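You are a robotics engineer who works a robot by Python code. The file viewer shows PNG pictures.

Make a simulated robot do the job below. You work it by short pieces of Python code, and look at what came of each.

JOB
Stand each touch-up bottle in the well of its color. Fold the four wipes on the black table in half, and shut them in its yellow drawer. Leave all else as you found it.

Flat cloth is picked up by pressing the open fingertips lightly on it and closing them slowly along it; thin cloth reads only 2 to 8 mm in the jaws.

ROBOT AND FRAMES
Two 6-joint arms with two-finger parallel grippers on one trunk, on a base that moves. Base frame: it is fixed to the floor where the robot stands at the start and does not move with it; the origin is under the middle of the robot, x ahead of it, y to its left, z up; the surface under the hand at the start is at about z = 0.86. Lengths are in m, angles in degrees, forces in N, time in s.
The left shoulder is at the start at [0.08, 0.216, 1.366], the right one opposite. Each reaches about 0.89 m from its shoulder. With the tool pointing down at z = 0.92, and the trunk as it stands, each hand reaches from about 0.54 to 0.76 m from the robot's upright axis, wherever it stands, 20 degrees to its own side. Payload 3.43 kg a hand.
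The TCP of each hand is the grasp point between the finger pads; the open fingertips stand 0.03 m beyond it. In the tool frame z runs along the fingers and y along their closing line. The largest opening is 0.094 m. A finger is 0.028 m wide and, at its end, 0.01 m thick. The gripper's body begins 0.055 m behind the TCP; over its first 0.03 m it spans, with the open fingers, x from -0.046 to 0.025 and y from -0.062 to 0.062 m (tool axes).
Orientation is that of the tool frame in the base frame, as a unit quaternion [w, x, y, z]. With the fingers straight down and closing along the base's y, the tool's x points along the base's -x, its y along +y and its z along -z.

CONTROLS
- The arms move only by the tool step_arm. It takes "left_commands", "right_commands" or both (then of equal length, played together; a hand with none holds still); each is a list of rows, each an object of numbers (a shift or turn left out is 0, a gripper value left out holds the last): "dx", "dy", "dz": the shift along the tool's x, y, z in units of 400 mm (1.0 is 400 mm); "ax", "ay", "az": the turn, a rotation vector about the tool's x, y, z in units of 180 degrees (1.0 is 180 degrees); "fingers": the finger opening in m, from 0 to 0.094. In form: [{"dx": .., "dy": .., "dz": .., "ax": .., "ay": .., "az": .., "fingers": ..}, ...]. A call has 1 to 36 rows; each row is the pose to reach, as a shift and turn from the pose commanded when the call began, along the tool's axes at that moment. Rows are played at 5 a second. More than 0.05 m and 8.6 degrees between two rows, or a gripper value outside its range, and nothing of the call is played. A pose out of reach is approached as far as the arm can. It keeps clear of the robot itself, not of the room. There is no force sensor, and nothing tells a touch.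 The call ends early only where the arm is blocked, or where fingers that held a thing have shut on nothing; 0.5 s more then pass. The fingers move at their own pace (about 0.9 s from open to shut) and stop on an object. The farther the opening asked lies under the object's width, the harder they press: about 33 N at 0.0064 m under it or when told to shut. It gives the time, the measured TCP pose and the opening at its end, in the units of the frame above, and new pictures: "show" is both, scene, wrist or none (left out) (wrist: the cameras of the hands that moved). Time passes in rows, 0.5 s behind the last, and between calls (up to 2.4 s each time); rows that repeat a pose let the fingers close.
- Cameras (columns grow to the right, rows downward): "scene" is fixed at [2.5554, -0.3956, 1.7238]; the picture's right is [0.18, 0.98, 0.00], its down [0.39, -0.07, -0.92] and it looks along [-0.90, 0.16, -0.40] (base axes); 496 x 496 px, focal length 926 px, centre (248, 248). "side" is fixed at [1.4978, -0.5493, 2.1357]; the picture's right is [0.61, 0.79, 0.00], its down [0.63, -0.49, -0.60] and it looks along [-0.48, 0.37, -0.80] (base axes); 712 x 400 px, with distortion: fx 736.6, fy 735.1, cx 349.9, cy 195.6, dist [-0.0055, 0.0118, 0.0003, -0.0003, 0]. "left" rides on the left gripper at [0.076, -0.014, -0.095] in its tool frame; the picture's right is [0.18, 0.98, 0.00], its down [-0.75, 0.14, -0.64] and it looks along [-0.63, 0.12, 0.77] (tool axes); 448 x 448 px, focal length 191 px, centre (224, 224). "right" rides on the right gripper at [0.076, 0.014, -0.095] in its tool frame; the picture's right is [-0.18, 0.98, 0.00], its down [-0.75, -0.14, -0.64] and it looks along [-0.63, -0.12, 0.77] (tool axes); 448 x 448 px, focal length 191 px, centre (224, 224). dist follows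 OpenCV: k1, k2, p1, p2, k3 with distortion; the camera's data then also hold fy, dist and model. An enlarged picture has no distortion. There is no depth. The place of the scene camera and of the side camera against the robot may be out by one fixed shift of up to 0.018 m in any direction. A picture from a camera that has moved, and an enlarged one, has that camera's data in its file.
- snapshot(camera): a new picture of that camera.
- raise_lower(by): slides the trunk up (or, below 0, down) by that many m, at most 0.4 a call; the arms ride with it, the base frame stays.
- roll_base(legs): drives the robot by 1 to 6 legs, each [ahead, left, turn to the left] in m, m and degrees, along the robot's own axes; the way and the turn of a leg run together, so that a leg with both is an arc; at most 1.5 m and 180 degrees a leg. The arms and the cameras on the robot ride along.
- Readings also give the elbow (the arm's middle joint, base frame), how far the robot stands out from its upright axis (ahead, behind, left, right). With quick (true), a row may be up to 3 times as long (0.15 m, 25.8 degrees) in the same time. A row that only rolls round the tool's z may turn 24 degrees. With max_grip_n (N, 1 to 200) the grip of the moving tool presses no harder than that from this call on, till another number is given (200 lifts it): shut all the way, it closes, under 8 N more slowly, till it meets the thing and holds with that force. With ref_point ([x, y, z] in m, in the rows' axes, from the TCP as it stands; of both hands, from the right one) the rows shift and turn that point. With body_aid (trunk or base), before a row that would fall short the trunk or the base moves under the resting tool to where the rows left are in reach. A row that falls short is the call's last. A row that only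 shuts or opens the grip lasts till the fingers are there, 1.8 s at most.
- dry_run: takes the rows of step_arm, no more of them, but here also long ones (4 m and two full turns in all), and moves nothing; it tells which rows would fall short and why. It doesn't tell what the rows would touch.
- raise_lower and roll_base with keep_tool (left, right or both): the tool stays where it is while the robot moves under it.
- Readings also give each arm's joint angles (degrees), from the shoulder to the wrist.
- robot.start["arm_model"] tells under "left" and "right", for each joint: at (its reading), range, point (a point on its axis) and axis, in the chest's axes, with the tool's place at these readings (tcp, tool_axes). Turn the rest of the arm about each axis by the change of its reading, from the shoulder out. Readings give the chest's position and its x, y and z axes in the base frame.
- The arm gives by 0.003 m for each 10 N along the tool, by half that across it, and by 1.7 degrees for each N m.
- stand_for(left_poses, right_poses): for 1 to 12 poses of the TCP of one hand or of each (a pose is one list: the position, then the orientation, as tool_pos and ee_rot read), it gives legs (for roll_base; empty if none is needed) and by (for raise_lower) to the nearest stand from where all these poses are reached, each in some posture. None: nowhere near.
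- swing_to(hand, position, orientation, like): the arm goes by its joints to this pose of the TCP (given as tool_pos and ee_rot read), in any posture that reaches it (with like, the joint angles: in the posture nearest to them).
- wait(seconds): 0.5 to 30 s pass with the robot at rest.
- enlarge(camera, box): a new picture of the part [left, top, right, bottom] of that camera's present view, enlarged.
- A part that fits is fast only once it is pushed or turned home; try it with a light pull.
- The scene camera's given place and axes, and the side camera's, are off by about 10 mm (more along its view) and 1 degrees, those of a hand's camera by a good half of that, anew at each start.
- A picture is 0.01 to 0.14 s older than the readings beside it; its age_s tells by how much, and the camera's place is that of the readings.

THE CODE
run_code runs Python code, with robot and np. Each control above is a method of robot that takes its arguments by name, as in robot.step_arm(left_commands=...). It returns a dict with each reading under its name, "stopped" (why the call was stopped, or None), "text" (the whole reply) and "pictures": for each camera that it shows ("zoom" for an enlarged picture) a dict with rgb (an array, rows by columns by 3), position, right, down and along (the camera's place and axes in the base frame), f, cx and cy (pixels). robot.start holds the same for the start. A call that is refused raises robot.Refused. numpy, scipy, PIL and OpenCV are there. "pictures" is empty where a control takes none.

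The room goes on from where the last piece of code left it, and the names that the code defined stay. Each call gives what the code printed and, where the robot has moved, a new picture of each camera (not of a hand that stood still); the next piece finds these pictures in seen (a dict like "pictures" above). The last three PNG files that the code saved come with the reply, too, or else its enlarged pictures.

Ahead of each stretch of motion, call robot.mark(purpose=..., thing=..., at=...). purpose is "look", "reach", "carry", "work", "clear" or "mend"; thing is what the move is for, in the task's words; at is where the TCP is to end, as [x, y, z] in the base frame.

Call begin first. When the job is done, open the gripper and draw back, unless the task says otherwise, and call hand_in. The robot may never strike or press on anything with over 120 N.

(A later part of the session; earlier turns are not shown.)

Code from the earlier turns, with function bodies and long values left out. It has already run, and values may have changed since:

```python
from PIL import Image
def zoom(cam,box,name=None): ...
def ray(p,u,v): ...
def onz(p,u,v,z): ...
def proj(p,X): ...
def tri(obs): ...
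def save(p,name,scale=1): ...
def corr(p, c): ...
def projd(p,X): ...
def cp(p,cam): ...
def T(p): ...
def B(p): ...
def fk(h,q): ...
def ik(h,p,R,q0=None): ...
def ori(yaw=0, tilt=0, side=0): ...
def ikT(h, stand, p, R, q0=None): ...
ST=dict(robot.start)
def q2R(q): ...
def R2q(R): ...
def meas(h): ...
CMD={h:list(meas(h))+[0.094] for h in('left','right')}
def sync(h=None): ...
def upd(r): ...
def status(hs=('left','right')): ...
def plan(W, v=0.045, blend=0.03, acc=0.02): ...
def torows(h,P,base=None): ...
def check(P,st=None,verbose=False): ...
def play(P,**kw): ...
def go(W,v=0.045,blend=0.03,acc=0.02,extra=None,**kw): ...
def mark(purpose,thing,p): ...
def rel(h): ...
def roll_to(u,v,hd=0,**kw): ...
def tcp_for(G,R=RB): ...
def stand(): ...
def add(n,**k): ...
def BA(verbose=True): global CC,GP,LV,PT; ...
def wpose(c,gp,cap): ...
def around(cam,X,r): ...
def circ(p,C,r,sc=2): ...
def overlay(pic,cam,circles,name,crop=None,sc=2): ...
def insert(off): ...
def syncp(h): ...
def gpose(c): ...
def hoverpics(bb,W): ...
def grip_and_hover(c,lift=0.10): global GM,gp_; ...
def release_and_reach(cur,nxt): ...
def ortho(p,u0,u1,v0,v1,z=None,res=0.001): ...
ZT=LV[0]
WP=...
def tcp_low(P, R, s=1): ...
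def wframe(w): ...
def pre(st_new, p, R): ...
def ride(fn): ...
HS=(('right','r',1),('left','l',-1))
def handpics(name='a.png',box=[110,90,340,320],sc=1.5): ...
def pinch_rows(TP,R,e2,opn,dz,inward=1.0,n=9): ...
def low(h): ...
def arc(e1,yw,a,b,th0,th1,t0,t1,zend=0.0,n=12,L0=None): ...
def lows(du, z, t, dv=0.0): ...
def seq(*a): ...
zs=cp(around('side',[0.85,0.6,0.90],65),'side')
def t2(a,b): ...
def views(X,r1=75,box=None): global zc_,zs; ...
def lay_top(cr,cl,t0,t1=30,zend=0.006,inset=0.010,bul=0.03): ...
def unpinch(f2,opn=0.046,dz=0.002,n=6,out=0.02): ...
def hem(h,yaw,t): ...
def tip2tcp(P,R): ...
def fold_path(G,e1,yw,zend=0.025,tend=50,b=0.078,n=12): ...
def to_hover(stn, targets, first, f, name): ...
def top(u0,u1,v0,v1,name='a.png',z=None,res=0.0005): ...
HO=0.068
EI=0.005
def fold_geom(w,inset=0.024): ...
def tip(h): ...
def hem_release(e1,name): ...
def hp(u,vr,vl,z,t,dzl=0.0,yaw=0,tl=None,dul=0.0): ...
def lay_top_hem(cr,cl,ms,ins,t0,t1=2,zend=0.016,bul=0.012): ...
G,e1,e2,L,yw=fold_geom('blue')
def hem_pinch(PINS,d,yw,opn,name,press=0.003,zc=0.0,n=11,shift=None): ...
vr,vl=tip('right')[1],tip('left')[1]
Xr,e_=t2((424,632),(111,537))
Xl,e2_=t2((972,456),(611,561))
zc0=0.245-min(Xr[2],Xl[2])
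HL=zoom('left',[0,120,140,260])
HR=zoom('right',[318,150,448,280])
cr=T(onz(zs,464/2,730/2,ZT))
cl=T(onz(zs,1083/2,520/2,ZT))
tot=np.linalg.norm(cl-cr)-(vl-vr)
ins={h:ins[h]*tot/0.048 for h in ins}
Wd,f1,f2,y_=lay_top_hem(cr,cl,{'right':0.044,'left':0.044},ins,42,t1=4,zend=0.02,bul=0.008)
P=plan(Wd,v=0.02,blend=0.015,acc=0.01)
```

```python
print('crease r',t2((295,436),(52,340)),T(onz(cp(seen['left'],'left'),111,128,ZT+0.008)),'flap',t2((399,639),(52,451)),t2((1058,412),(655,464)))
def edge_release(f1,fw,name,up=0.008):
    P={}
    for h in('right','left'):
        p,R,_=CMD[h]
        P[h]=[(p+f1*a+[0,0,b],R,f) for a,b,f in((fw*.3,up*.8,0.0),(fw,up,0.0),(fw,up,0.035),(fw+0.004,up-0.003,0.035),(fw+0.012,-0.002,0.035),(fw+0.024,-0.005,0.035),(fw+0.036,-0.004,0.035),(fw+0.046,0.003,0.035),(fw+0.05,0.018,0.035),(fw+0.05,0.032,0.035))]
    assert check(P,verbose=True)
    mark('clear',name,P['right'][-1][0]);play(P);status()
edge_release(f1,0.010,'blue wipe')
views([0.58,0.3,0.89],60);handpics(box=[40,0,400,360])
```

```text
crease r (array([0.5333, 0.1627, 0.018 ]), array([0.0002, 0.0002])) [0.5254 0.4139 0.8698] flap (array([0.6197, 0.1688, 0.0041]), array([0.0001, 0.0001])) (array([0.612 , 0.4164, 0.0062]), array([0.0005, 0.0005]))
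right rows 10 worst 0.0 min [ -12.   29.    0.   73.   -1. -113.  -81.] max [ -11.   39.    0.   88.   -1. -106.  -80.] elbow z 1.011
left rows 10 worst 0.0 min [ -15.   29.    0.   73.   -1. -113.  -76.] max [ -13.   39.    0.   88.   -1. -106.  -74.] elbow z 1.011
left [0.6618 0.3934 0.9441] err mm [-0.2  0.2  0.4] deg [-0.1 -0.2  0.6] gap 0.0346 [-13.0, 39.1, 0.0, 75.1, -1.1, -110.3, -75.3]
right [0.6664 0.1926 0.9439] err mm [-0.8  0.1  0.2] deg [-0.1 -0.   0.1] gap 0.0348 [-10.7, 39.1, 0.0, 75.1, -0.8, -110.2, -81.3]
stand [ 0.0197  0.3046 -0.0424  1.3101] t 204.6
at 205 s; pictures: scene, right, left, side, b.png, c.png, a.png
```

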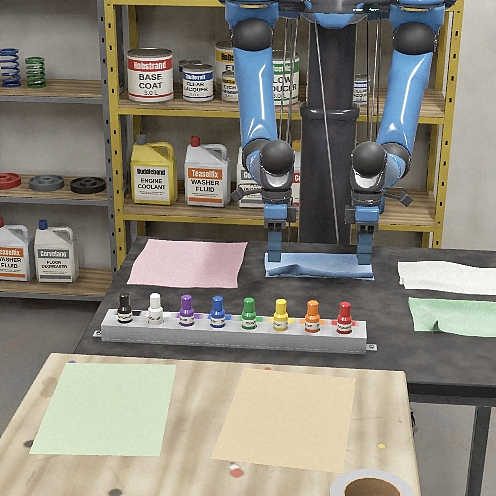

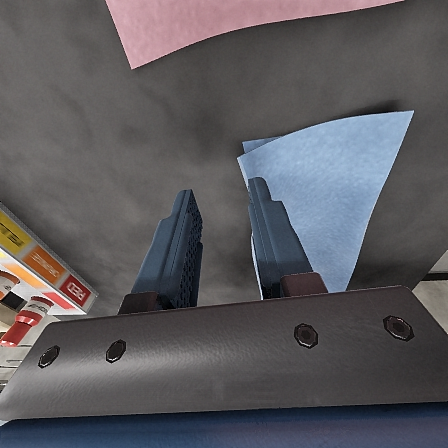

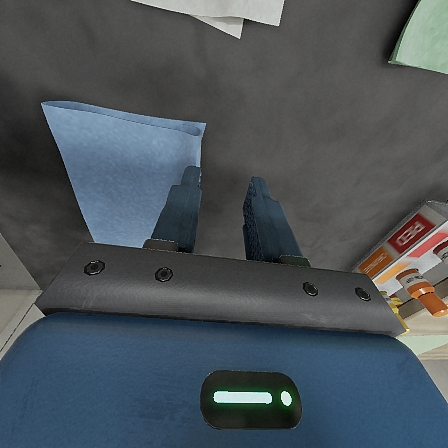

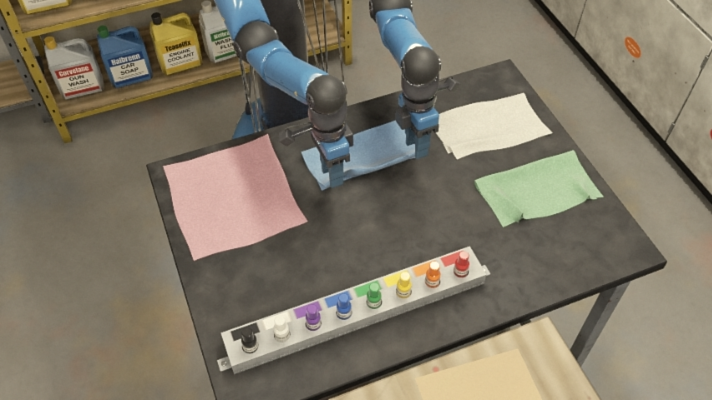

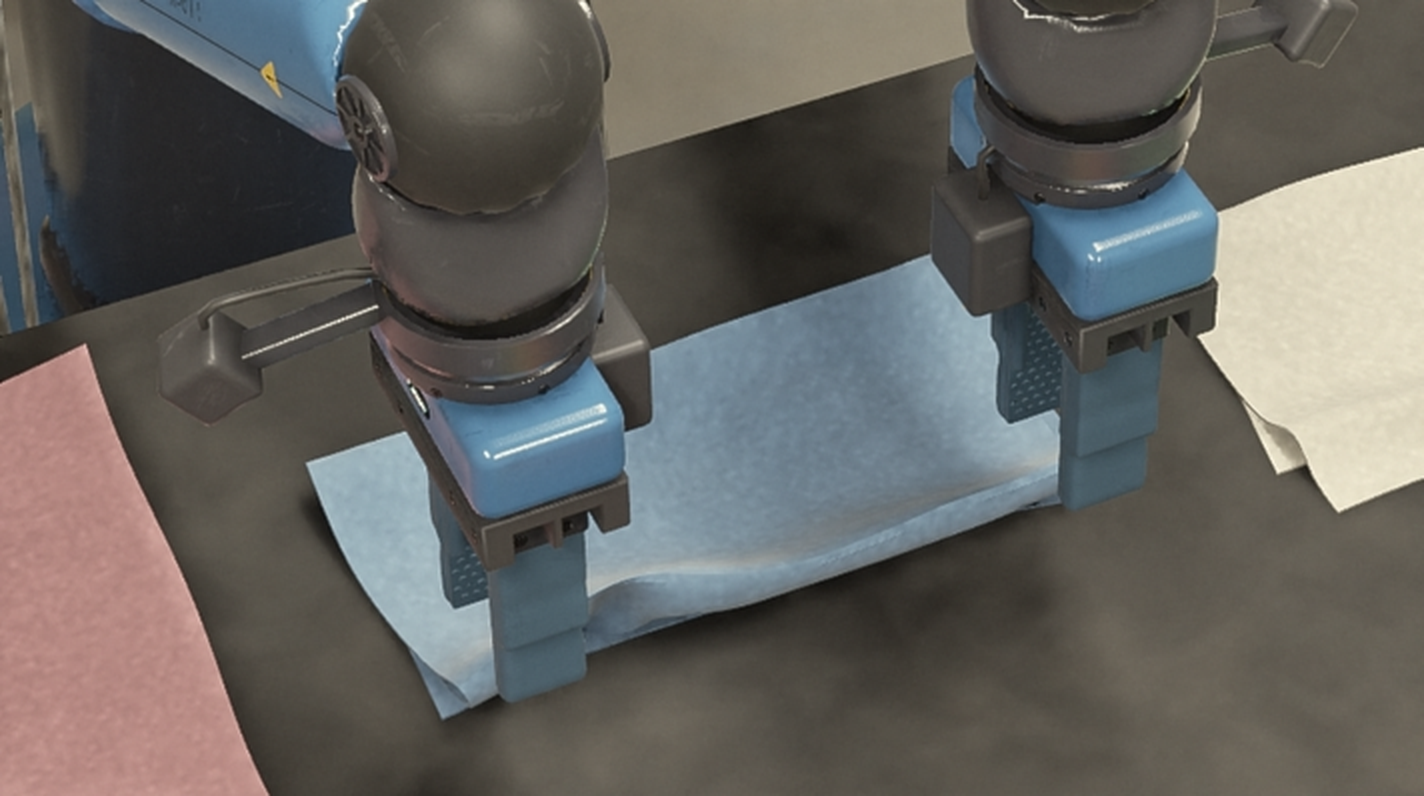

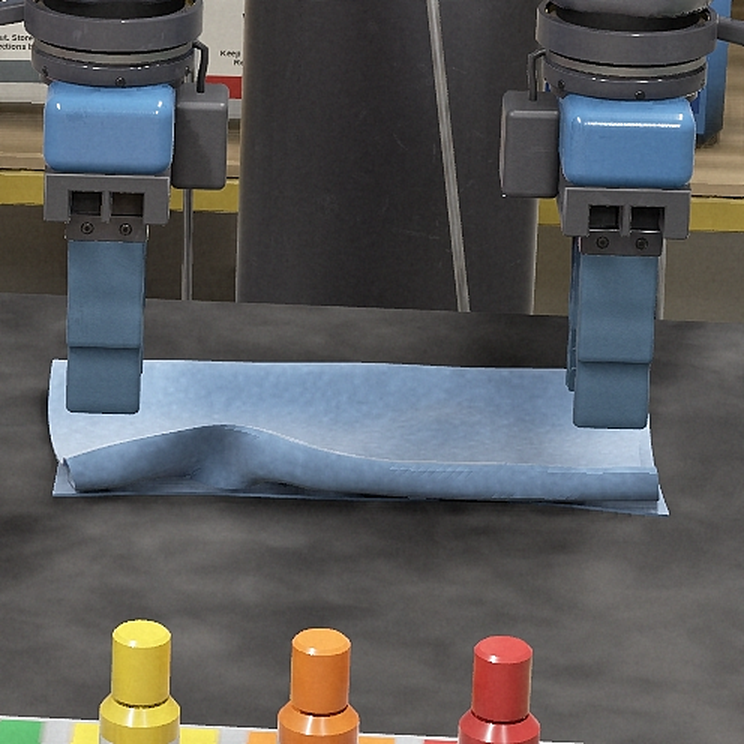

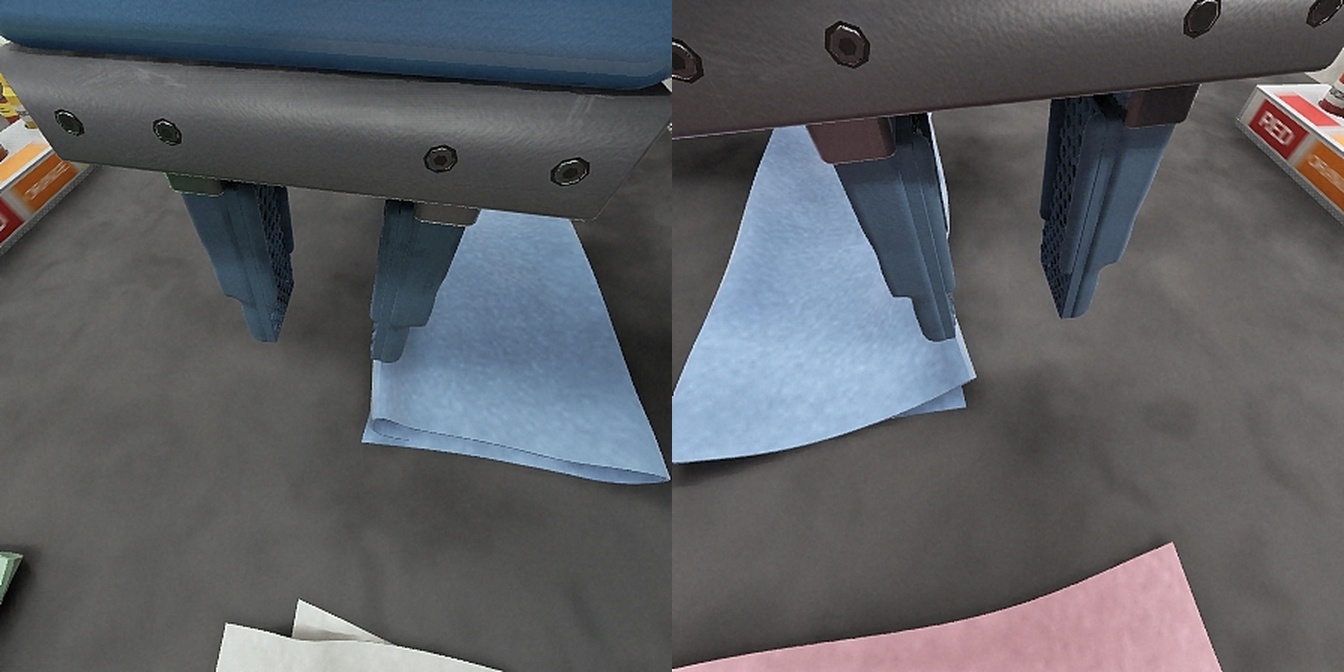

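```python
import inspect
status()
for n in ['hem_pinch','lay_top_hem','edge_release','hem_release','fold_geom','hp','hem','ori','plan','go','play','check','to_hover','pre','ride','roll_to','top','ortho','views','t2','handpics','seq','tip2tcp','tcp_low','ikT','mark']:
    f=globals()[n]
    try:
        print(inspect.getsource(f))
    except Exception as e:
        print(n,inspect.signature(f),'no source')
top(0.35,1.1,-0.25,0.85,'b.png')
```

```text
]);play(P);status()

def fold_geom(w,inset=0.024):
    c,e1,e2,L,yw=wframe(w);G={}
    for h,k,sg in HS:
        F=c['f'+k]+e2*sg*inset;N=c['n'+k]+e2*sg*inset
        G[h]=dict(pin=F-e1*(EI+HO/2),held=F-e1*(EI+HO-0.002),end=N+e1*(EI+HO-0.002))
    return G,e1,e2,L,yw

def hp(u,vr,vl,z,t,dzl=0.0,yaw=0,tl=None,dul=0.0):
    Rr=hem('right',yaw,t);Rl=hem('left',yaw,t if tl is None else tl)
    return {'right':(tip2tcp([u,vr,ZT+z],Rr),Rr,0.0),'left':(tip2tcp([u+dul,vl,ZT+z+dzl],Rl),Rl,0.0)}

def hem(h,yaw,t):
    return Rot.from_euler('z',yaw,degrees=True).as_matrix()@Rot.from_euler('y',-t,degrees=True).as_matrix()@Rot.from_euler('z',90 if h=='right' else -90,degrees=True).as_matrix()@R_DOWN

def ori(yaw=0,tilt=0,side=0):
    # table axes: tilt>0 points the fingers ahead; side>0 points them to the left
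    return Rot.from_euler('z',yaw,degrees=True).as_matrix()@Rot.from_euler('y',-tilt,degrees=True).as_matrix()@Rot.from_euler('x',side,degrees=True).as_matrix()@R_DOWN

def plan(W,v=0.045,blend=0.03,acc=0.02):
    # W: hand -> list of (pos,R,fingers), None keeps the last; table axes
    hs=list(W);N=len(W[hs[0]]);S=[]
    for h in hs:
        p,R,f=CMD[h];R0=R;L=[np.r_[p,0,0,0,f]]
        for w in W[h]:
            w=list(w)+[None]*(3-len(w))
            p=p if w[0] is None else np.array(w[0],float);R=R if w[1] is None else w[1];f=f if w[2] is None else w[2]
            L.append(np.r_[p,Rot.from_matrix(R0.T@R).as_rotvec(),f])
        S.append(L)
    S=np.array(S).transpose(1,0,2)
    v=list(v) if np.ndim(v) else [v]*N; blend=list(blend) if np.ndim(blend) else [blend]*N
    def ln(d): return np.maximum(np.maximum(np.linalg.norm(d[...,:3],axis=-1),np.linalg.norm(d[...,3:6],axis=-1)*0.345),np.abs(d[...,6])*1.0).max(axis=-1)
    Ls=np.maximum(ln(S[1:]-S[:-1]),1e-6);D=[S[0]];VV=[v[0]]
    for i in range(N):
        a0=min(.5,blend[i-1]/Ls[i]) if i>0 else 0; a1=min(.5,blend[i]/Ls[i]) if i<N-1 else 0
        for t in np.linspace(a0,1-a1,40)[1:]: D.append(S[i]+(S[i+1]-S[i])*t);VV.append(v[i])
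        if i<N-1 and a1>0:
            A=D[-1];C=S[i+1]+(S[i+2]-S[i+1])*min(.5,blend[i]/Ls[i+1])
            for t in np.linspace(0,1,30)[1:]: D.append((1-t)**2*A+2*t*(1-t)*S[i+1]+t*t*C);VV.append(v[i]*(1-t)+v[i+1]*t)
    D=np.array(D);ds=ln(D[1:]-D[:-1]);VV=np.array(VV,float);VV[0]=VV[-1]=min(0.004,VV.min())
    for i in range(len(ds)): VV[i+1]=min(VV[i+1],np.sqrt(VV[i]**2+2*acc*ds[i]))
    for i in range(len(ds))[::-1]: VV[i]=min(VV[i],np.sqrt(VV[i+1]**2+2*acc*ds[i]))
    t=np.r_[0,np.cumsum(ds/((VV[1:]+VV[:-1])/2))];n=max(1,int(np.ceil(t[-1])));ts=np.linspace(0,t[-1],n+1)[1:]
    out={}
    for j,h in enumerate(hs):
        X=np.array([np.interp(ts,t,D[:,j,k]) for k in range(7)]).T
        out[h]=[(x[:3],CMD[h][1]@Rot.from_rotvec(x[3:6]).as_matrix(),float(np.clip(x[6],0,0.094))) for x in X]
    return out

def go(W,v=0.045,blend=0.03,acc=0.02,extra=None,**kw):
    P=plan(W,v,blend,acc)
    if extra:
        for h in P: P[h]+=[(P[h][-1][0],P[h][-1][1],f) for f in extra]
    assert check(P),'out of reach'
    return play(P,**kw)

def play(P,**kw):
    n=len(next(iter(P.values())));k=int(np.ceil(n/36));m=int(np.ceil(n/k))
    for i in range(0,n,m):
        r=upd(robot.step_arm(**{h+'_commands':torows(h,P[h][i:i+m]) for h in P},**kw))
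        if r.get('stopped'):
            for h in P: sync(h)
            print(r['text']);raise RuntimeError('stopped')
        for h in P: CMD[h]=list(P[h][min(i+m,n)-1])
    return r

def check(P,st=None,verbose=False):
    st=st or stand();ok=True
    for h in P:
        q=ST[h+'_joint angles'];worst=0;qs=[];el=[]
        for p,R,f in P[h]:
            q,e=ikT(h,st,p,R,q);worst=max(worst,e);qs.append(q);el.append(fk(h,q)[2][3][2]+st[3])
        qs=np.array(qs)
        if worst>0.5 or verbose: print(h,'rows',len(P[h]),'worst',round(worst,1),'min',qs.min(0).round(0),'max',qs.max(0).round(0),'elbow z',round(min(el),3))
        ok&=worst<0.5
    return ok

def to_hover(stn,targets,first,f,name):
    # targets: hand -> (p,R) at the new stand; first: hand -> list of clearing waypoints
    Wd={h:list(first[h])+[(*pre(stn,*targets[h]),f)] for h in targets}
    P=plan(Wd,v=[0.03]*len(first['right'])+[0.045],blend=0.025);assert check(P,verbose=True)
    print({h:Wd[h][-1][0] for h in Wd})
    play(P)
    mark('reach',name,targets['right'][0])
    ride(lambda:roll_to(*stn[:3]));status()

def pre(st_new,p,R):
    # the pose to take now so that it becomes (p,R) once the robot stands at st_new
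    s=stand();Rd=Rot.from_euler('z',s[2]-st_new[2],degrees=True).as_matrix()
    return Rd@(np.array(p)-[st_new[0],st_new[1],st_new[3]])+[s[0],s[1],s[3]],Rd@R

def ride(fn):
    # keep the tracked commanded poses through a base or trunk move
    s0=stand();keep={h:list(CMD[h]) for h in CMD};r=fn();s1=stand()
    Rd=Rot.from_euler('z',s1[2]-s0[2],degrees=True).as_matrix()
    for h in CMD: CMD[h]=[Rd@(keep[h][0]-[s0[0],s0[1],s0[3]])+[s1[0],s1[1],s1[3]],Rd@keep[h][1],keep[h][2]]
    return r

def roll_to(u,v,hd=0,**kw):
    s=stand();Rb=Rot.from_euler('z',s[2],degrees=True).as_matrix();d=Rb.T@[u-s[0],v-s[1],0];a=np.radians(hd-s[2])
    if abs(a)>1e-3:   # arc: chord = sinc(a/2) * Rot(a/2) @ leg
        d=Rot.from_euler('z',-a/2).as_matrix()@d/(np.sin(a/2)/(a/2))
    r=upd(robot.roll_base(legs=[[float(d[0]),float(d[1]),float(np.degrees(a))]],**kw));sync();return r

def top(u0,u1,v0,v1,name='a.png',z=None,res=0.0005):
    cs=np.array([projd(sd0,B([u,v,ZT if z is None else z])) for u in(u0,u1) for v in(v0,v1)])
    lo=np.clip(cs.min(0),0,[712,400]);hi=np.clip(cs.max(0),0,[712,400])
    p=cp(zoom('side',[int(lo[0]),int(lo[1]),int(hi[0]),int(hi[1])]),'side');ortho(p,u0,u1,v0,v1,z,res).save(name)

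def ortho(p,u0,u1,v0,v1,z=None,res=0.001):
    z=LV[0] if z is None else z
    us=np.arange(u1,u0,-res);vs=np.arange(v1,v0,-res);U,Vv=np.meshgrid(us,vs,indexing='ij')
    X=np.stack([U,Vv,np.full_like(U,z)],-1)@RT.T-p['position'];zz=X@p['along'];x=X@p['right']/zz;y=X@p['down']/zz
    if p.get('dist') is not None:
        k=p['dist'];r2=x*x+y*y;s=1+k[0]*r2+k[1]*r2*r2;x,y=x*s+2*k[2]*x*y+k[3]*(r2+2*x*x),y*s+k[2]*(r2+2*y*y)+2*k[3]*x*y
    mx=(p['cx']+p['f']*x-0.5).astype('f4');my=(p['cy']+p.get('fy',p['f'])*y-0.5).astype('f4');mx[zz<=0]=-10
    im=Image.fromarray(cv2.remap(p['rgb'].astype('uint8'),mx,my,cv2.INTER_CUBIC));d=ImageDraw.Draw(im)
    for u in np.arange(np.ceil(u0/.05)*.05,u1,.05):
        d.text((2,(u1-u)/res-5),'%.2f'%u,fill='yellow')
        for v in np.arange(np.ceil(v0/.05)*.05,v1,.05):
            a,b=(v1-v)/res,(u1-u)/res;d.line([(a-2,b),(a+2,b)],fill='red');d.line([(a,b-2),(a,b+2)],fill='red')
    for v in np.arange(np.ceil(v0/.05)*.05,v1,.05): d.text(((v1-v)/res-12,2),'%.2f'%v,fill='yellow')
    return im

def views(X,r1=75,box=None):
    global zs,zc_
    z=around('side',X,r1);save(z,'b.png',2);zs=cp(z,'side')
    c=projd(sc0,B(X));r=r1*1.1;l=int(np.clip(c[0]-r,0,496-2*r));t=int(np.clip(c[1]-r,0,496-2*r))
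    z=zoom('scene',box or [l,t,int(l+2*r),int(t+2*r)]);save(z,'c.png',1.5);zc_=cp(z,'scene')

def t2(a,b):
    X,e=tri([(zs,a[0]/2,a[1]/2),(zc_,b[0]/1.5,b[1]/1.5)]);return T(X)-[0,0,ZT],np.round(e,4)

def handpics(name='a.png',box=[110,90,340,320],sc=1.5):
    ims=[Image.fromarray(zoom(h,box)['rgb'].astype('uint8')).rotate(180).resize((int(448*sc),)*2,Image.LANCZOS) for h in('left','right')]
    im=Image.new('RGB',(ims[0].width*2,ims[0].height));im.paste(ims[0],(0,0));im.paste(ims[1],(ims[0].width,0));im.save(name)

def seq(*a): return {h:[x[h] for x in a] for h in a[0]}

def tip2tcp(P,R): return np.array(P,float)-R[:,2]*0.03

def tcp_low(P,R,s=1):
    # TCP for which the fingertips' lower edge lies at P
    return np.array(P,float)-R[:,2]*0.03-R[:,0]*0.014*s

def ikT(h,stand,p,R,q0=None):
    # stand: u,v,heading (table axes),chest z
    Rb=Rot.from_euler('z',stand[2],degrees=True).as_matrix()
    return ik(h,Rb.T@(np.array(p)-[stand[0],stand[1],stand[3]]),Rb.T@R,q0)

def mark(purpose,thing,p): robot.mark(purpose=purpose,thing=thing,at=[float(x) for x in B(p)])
at 205 s; pictures: none, as the robot has not moved
```

```python
status()
print(EI,HO,HS,WP['pink'])
top(0.35,1.1,-0.25,0.85,'a.png',res=0.001)
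views([0.6,0.2,ZT],130)
```

```text
left [0.6618 0.3934 0.9441] err mm [-0.2  0.2  0.4] deg [-0.1 -0.2  0.6] gap 0.0346 [-13.0, 39.1, 0.0, 75.1, -1.1, -110.3, -75.3]
right [0.6664 0.1926 0.9439] err mm [-0.8  0.1  0.2] deg [-0.1 -0.   0.1] gap 0.0348 [-10.7, 39.1, 0.0, 75.1, -0.8, -110.2, -81.3]
stand [ 0.0197  0.3046 -0.0424  1.3101] t 204.6
0.005 0.068 (('right', 'r', 1), ('left', 'l', -1)) {'nr': (0.455, -0.1366), 'nl': (0.45, 0.113), 'fr': (0.7265, -0.1357), 'fl': (0.722, 0.114)}
at 205 s; pictures: a.png, b.png, c.png
```

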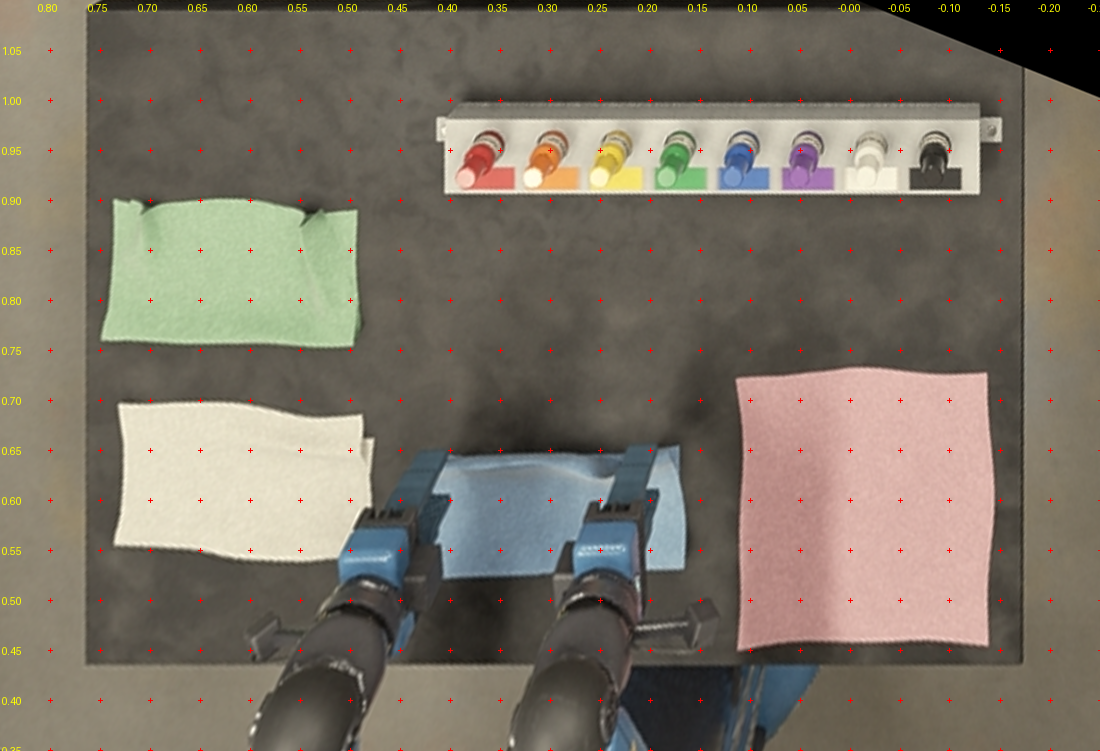

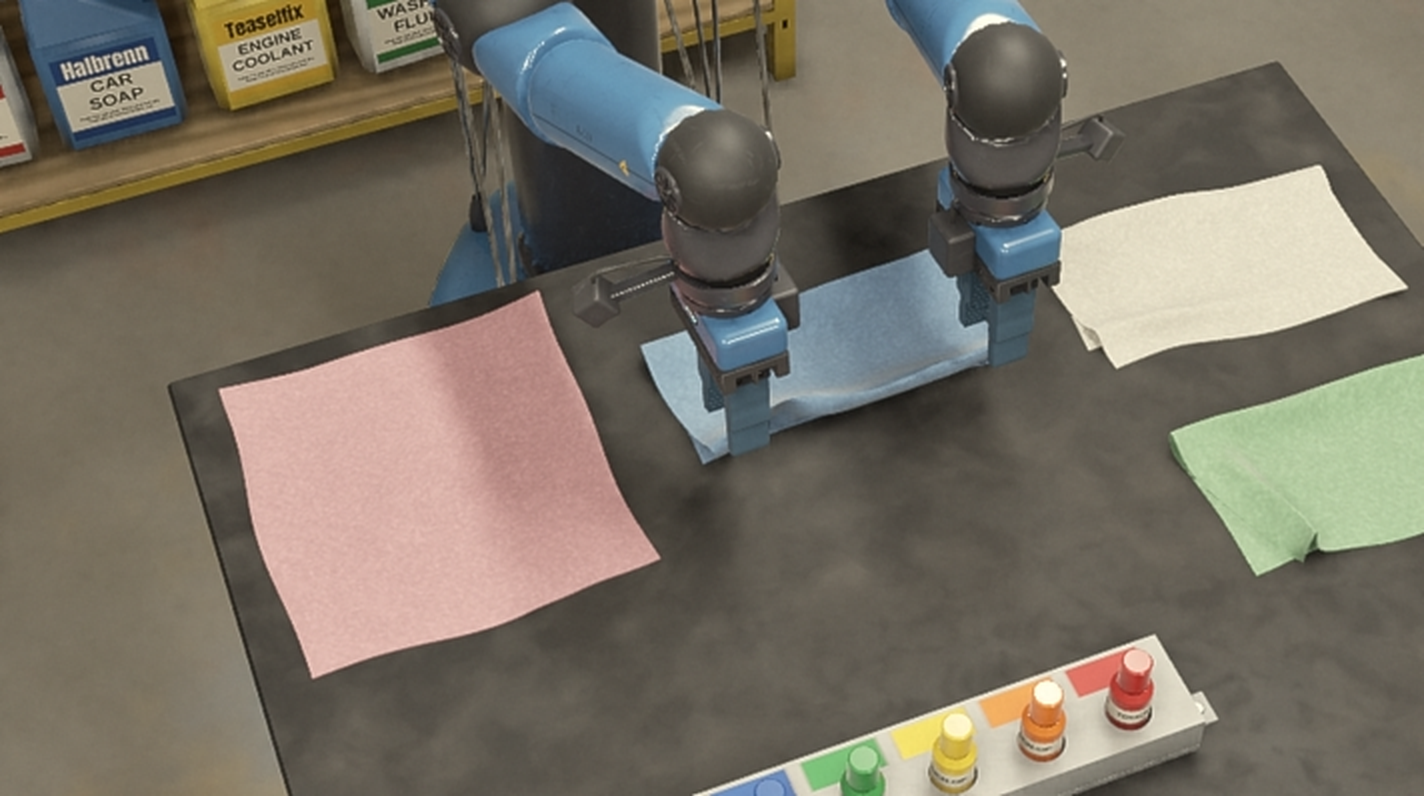

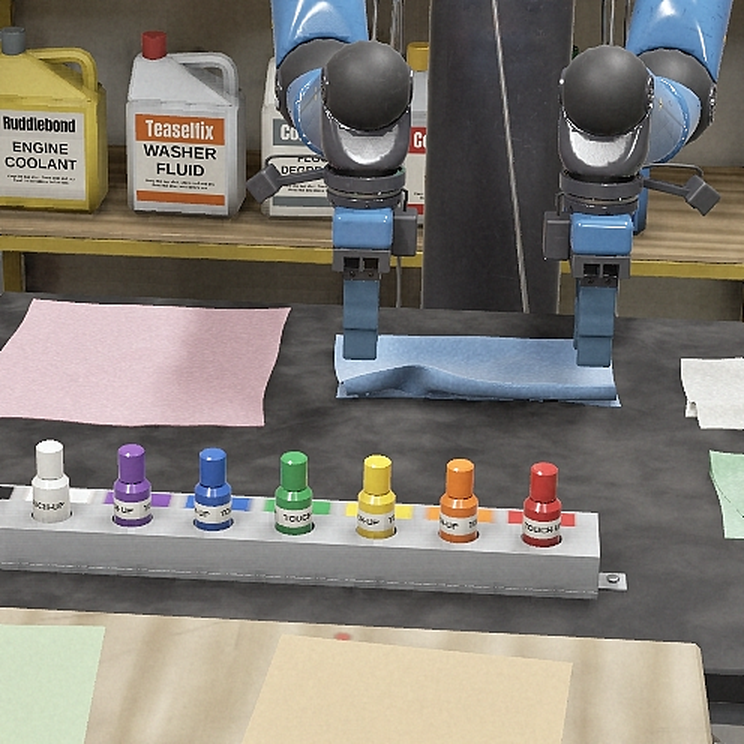

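```python
print({k:v for k,v in ST.items() if k not in('pictures','text')})
im=Image.new('RGB',(1400,700))
for i,p in enumerate((HL,HR)):
    print(p['rgb'].shape,p['f'],p['cx'],p['cy'],T(p['position']))
    im.paste(Image.fromarray(p['rgb'].astype('uint8')).resize((700,700),Image.LANCZOS),(700*i,0))
im.save('a.png')
s=robot.snapshot(camera='side')['pictures']['side'];save(s,'b.png',2)
s=robot.snapshot(camera='scene')['pictures']['scene'];save(s,'c.png',2)
```

```text
{'stopped': None, 'clock': 204.6, 'left_tool_pos': [0.7424, 0.2039, 0.9441], 'left_ee_rot': [0.029, 0.784, 0.62, 0.022], 'left_finger_gap': 0.0346, 'left_joint angles': [-13.0, 39.1, 0.0, 75.1, -1.1, -110.3, -75.3], 'left_elbow': [0.4599, 0.353, 1.052], 'right_tool_pos': [0.6936, 0.0091, 0.9439], 'right_ee_rot': [0.021, -0.617, 0.786, -0.028], 'right_finger_gap': 0.0348, 'right_joint angles': [-10.7, 39.1, 0.0, 75.1, -0.8, -110.2, -81.3], 'right_elbow': [0.376, 0.038, 1.052], 'trunk travel left (down, up)': [-0.642, 0.198], 'robot x, y, heading': [0.098, 0.2857, -15.5], 'stands out': [0.69, 0.38, 0.36, 0.35], 'chest position': [0.0997, 0.2885, 1.3101], 'chest axes': [[0.964, -0.2658, -0.0002], [0.2658, 0.964, 0.0], [0.0002, -0.0001, 1.0]], 'arm_model': {'left': {'at': [13.02, 26.57, 0.0, 88.0, -0.01, -114.6, -13.01], 'range': [[-107.0, 107.0], [-66.0, 124.0], [0.0, 0.0], [2.0, 147.0], [-164.0, 164.0], [-115.0, 115.0], [-172.0, 172.0]], 'point': [[0.0796, 0.2156, 0.1021], [0.0796, 0.2156, 0.0002], [0.1271, 0.2265, -0.097], [0.2699, 0.2596, -0.3073], [0.375, 0.2838, -0.2987], [0.5663, 0.3281, -0.2088], [0.5663, 0.3281, -0.2788]], 'axis': [[-0.0003, -0.0001, 1.0], [0.2253, -0.9743, 0.0], [0.0, 0.0, 0.0], [0.2253, -0.9743, 0.0], [-0.8859, -0.2048, -0.4161], [0.2253, -0.9743, -0.0001], [0.0002, -0.0001, 1.0]],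 'slides': [False, False, False, False, False, False, False], 'tcp': [0.5662, 0.3281, -0.4138], 'tool_axes': [[-1.0, -0.0002, 0.0002], [-0.0002, 1.0, 0.0001], [-0.0002, 0.0001, -1.0]]}, 'right': {'at': [-16.2, 18.04, 0.0, 97.02, -0.01, -115.09, 16.26], 'range': [[-107.0, 107.0], [-66.0, 124.0], [0.0, 0.0], [2.0, 147.0], [-164.0, 164.0], [-115.0, 115.0], [-172.0, 172.0]], 'point': [[0.0796, -0.2157, 0.1021], [0.0796, -0.2157, 0.0002], [0.112, -0.2063, -0.1032], [0.2213, -0.1745, -0.3329], [0.3248, -0.1445, -0.3233], [0.5126, -0.0899, -0.2318], [0.5126, -0.0899, -0.3018]], 'axis': [[0.0003, 0.0001, -1.0], [0.279, -0.9603, 0.0], [0.0, 0.0, 0.0], [0.279, -0.9603, 0.0], [0.8698, 0.2527, 0.4238], [0.279, -0.9603, 0.0001], [-0.0002, -0.0002, -1.0]], 'slides': [False, False, False, False, False, False, False], 'tcp': [0.5126, -0.0899, -0.4368], 'tool_axes': [[-1.0, 0.001, 0.0002], [0.001, 1.0, -0.0002], [-0.0002, -0.0002, -1.0]]}}, "right joints allow a turn about the tool's z of": [250.0, -90.0], 'taken': '', 'stopped in row 5 (right hand)': 'the held thing left the tool; the commanded pose is now the measured one', "left joints allow a turn about the tool's z of": [90.0, -240.0]}
(448, 448, 3) 611.4 716.8 332.8 [0.4192 0.4678 1.0397]
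(448, 448, 3) 658.5 -323.9 255.0 [0.4203 0.1146 1.0381]
at 205 s; pictures: a.png, b.png, c.png
```

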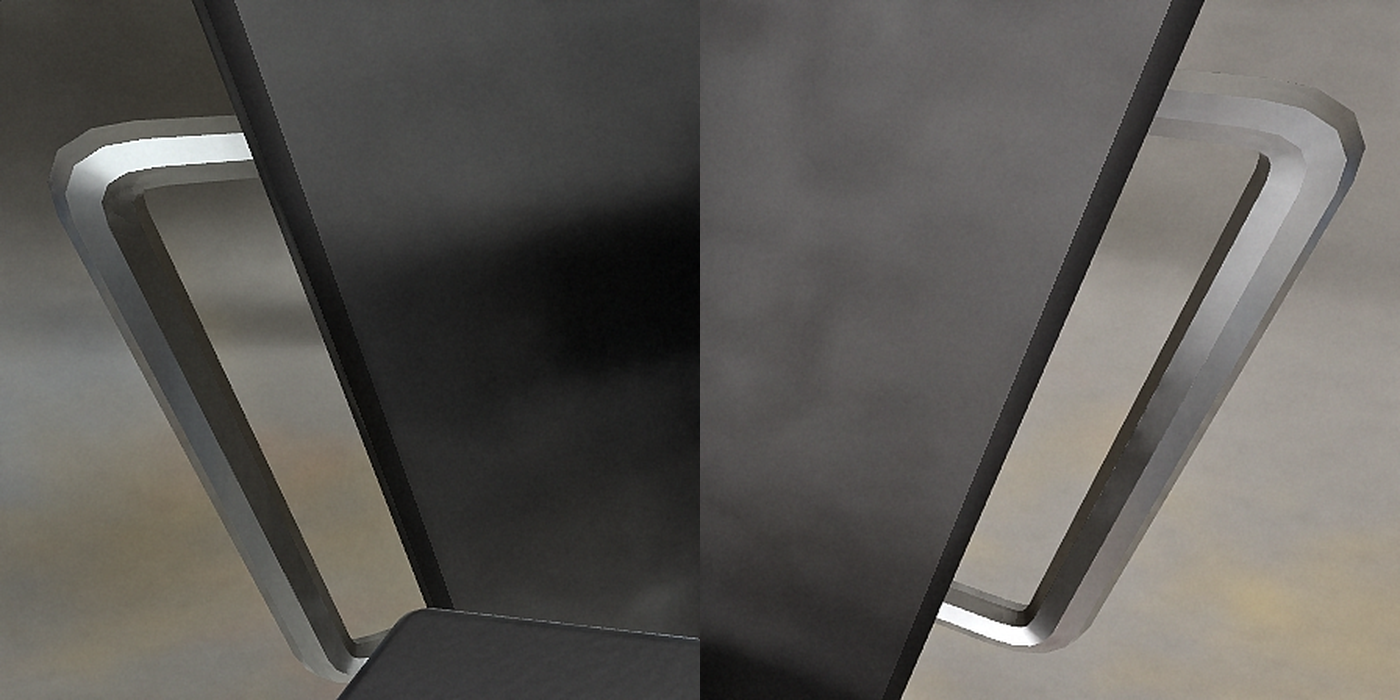

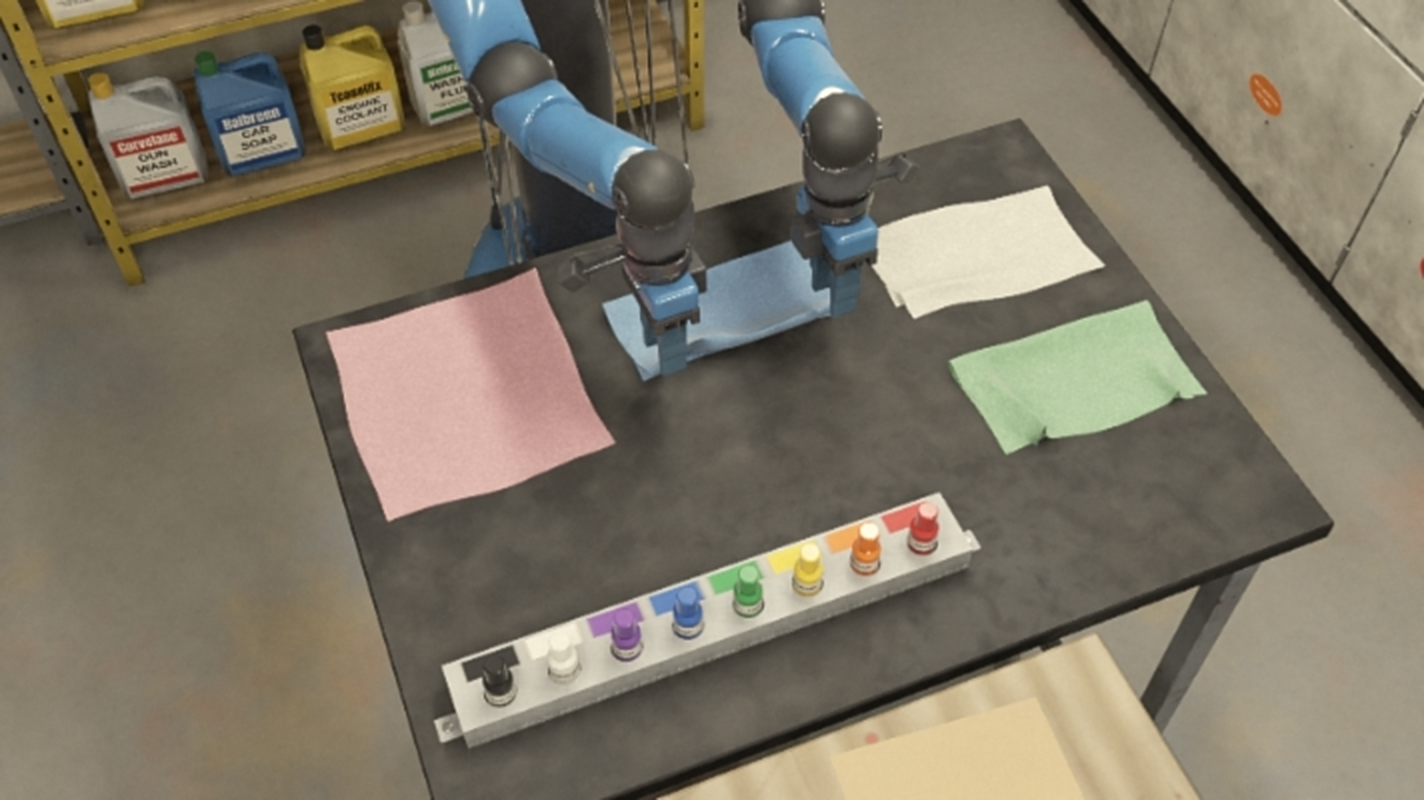

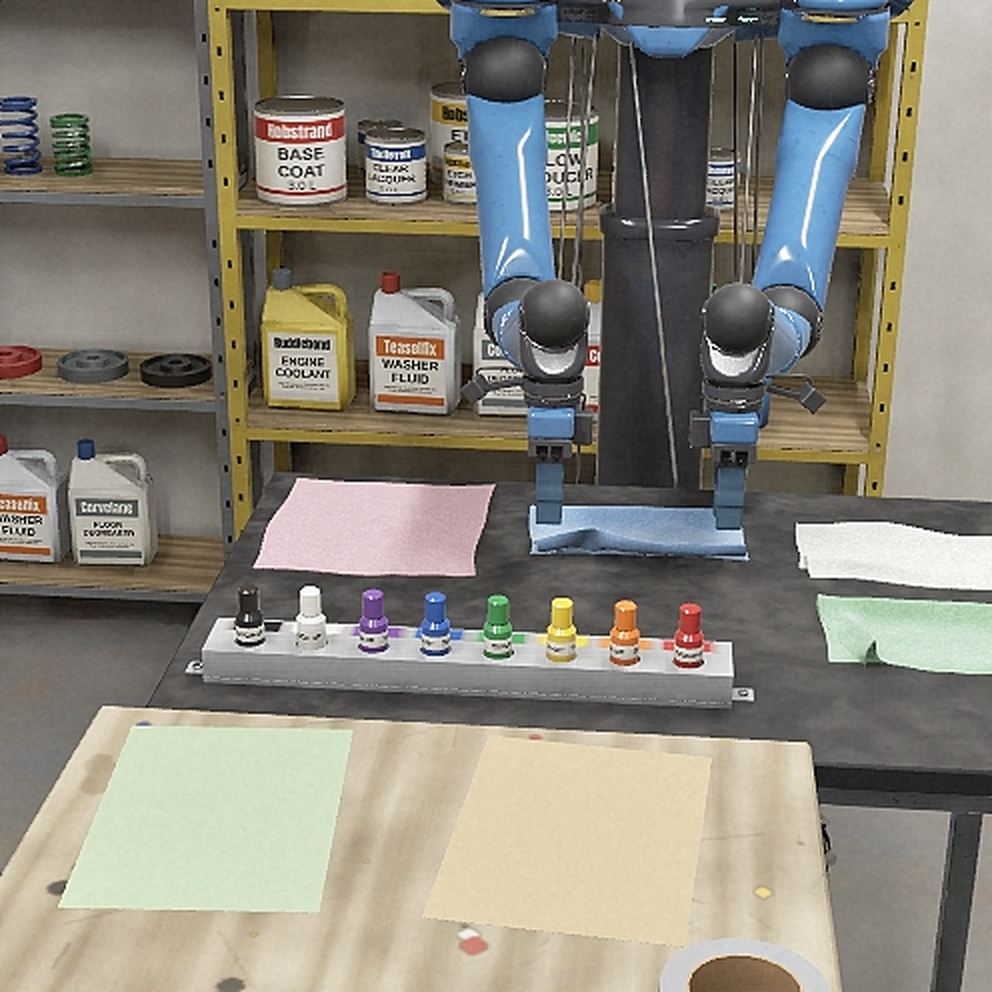

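```python
hl=cp(HL,'left');hr=cp(HR,'right');k=448/700
for nm,a,b in(('left corner',(92,165),(342,632)),('right corner',(338,665),(622,135))):
    X,e=tri([(hl,a[0]*k,a[1]*k),(hr,b[0]*k,b[1]*k)]);print(nm,T(X),e)
s=cp(robot.snapshot(camera='side')['pictures']['side'],'side')
for px in((135,283),(697,127),(1060,0),(1424,375)):
    print(T(onz(s,px[0]/2,px[1]/2,0.0)))
```

```text
left corner [0.4082 0.3659 0.7981] [0.0004416965377925036, 0.00044169653779262363]
right corner [0.4075 0.2294 0.7993] [8.5056262676591e-05, 8.505626267657517e-05]
[-0.5754 -0.4573  0.    ]
[-0.5765  0.7184  0.    ]
[-0.6594  1.647   0.    ]
[0.5439 1.7145 0.    ]
at 205 s; pictures: none, as the robot has not moved
```

```python
ims=[]
for X in([0.78,0.50,ZT],[0.57,0.17,ZT]):
    z=around('side',X,35);ims.append(Image.fromarray(z['rgb'].astype('uint8')));print(ims[-1].size)
im=Image.new('RGB',(1424,800))
for i,x in enumerate(ims): im.paste(x.resize((712,int(712*x.height/x.width))),(712*i,0))
im.crop((0,0,1424,int(712*ims[0].height/ims[0].width))).save('b.png')
im=Image.new('RGB',(1400,700))
for i,h in enumerate(('left','right')):
    p=robot.snapshot(camera=h)['pictures'][h]
    im.paste(Image.fromarray(p['rgb'].astype('uint8')).rotate(180).resize((700,700),Image.LANCZOS),(700*i,0))
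im.save('a.png')
```

```text
(712, 398)
(712, 398)
at 205 s; pictures: b.png, a.png
```

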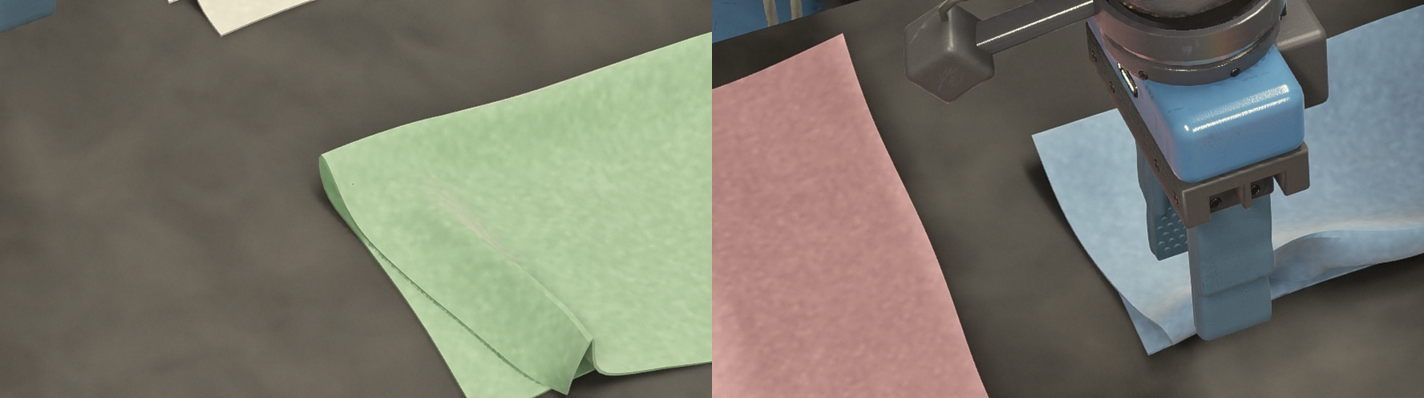

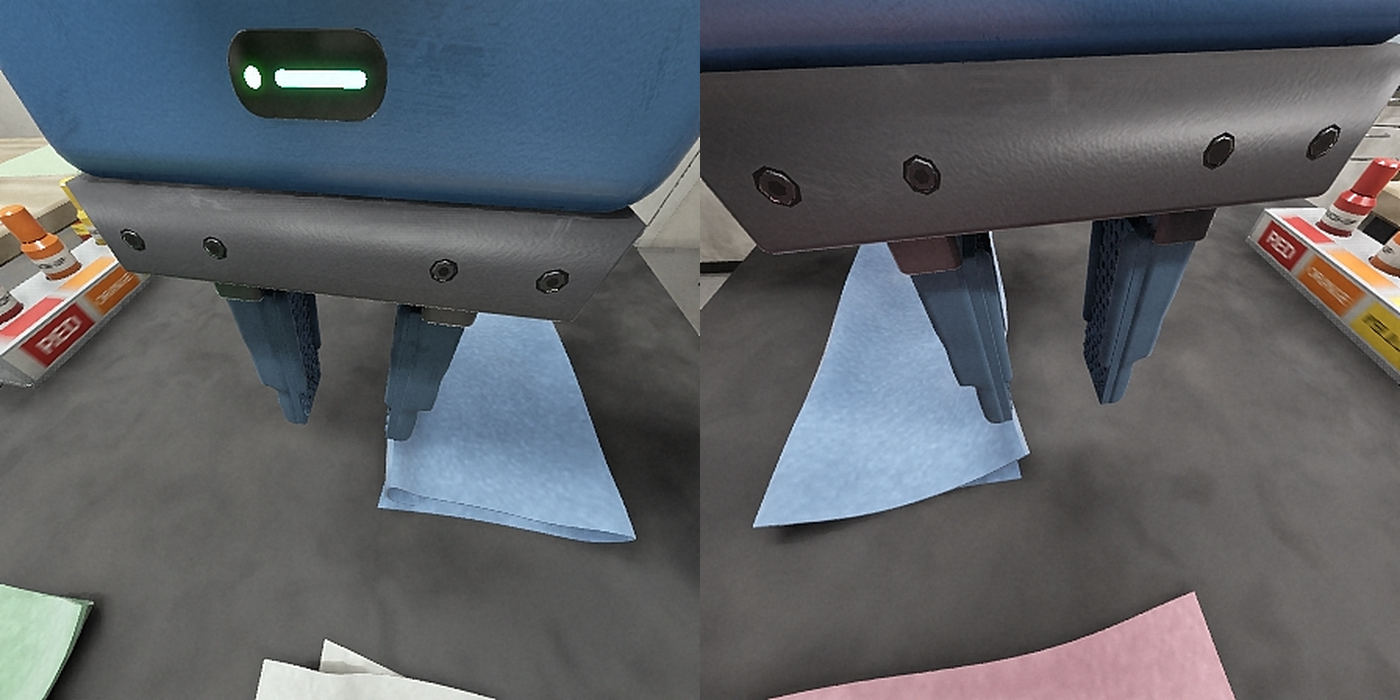

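```python
c,e1,e2,L,yw=wframe('pink');print(e1,L,yw)
MID={h:(c['f'+k]+c['n'+k])/2+e2*sg*0.022 for h,k,sg in HS};print(MID)
stn=(-0.03,-0.012,0,stand()[3])
for h in MID:
    for u,z,t in((0.589,0,0),(0.655,0.115,25),(0.535,0.014,25),(0.49,0.02,25)):
        R=hem(h,0,t);q,e=ikT(h,stn,tip2tcp([u,MID[h][1],ZT+z],R),R,ST[h+'_joint angles']);print(h,u,z,q.round(0),round(e,1))
mark('reach','pink wipe',MID['right']+[0.025,0,0.082])
ride(lambda:roll_to(*stn[:3]));status()
top(0.40,0.80,-0.22,0.20,'a.png')
```

```text
[1.     0.0035 0.    ] 0.27175166052850536 0.20029721731241143
{'right': array([ 0.5907, -0.1142,  0.8618]), 'left': array([0.5861, 0.0915, 0.8618])}
right 0.589 0 [ -12.   35.    0.   73.   -0. -108.  -78.] 0.0
right 0.655 0.115 [ -13.   35.    0.   90.   -5. -101.  -80.] 0.0
right 0.535 0.014 [-16.  11.   0. 108.  -7. -96. -76.] 0.0
right 0.49 0.02 [-18.   6.   0. 117.  -8. -99. -74.] 0.0
left 0.589 0 [ -12.   35.    0.   73.    0. -108.  -78.] 0.0
left 0.655 0.115 [ -12.   35.    0.   91.   -5. -101.  -80.] 0.0
left 0.535 0.014 [-16.  11.   0. 108.  -7. -96. -76.] 0.0
left 0.49 0.02 [-18.   6.   0. 117.  -8. -99. -75.] 0.0
left [0.6099 0.0781 0.9439] err mm [-0.2  0.4  0.2] deg [0.1 0.  0.5] gap 0.0346 [-13.0, 39.1, 0.0, 75.1, -1.0, -110.2, -75.3]
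right [ 0.6144 -0.1231  0.9432] err mm [-0.7 -0.1 -0.5] deg [0.1 0.1 0.1] gap 0.0348 [-10.5, 39.1, 0.0, 75.0, -0.5, -110.2, -81.4]
stand [-0.0323 -0.0104 -0.0896  1.3101] t 207.4
at 207 s; pictures: scene, right, left, side, a.png
```

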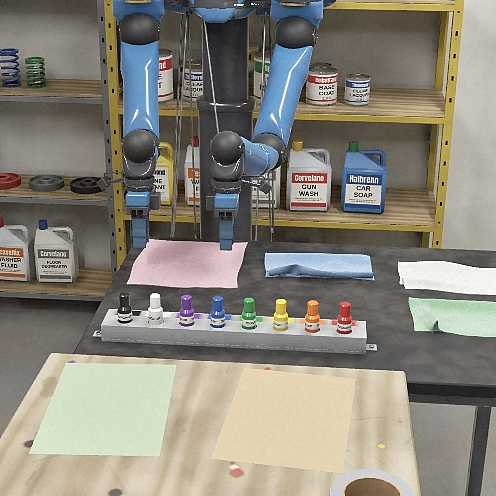

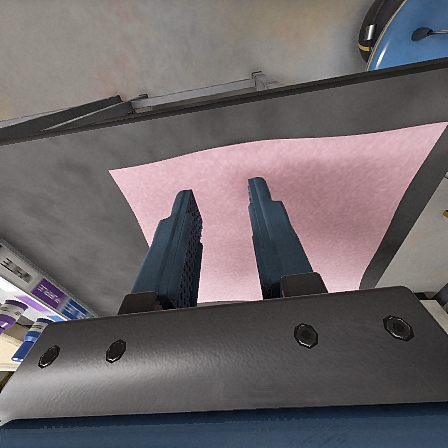

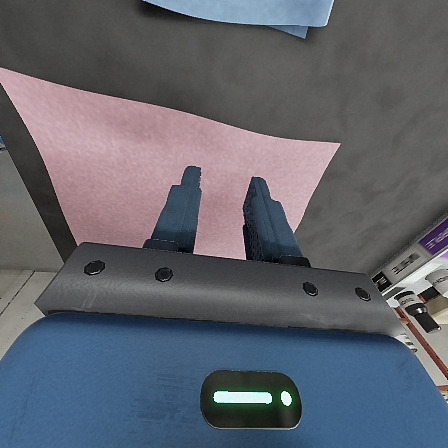

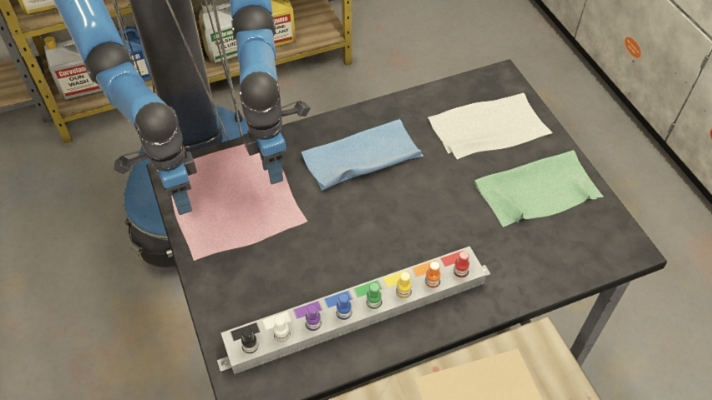

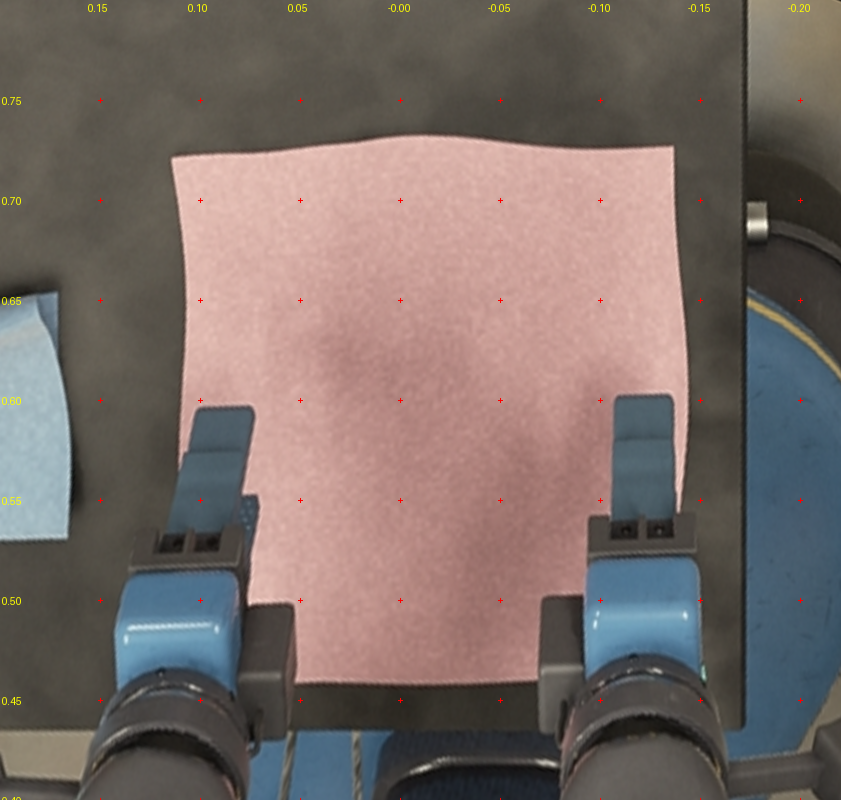

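```python
PINS={'right':np.array([0.591,-0.120,ZT]),'left':np.array([0.587,0.086,ZT])}
hem_pinch(PINS,-e1,0.6,0.070,'pink wipe',shift=0.0)
handpics(box=[90,70,360,340]);views([0.59,-0.01,ZT],90)
```

```text
left [0.5869 0.087  0.8916] err mm [-0.1  1.   2.8] deg [-0.3 -0.4  0.4] gap 0.0694 [-12.3, 34.9, 0.0, 72.9, 0.2, -107.4, -76.5]
right [ 0.591  -0.1192  0.892 ] err mm [0.  0.8 3.2] deg [ 0.3 -0.1  0.1] gap 0.0697 [-11.0, 35.4, 0.0, 72.0, 0.3, -107.4, -79.7]
stand [-0.0335 -0.0092 -0.0716  1.3104] t 209.0
left [0.5853 0.0859 0.8913] err mm [-1.7 -0.1  2.5] deg [0.2 0.  0.4] gap 0.0027 [-12.6, 35.0, 0.0, 72.8, 0.0, -107.8, -76.4]
right [ 0.591  -0.1185  0.8924] err mm [0.  1.5 3.6] deg [ 0.6 -0.2  0.1] gap 0.0084 [-10.9, 35.4, 0.0, 72.2, 0.6, -107.3, -79.8]
stand [-0.0337 -0.0092 -0.0716  1.3101] t 218.8
at 219 s; pictures: scene, right, left, side, a.png, b.png, c.png
```

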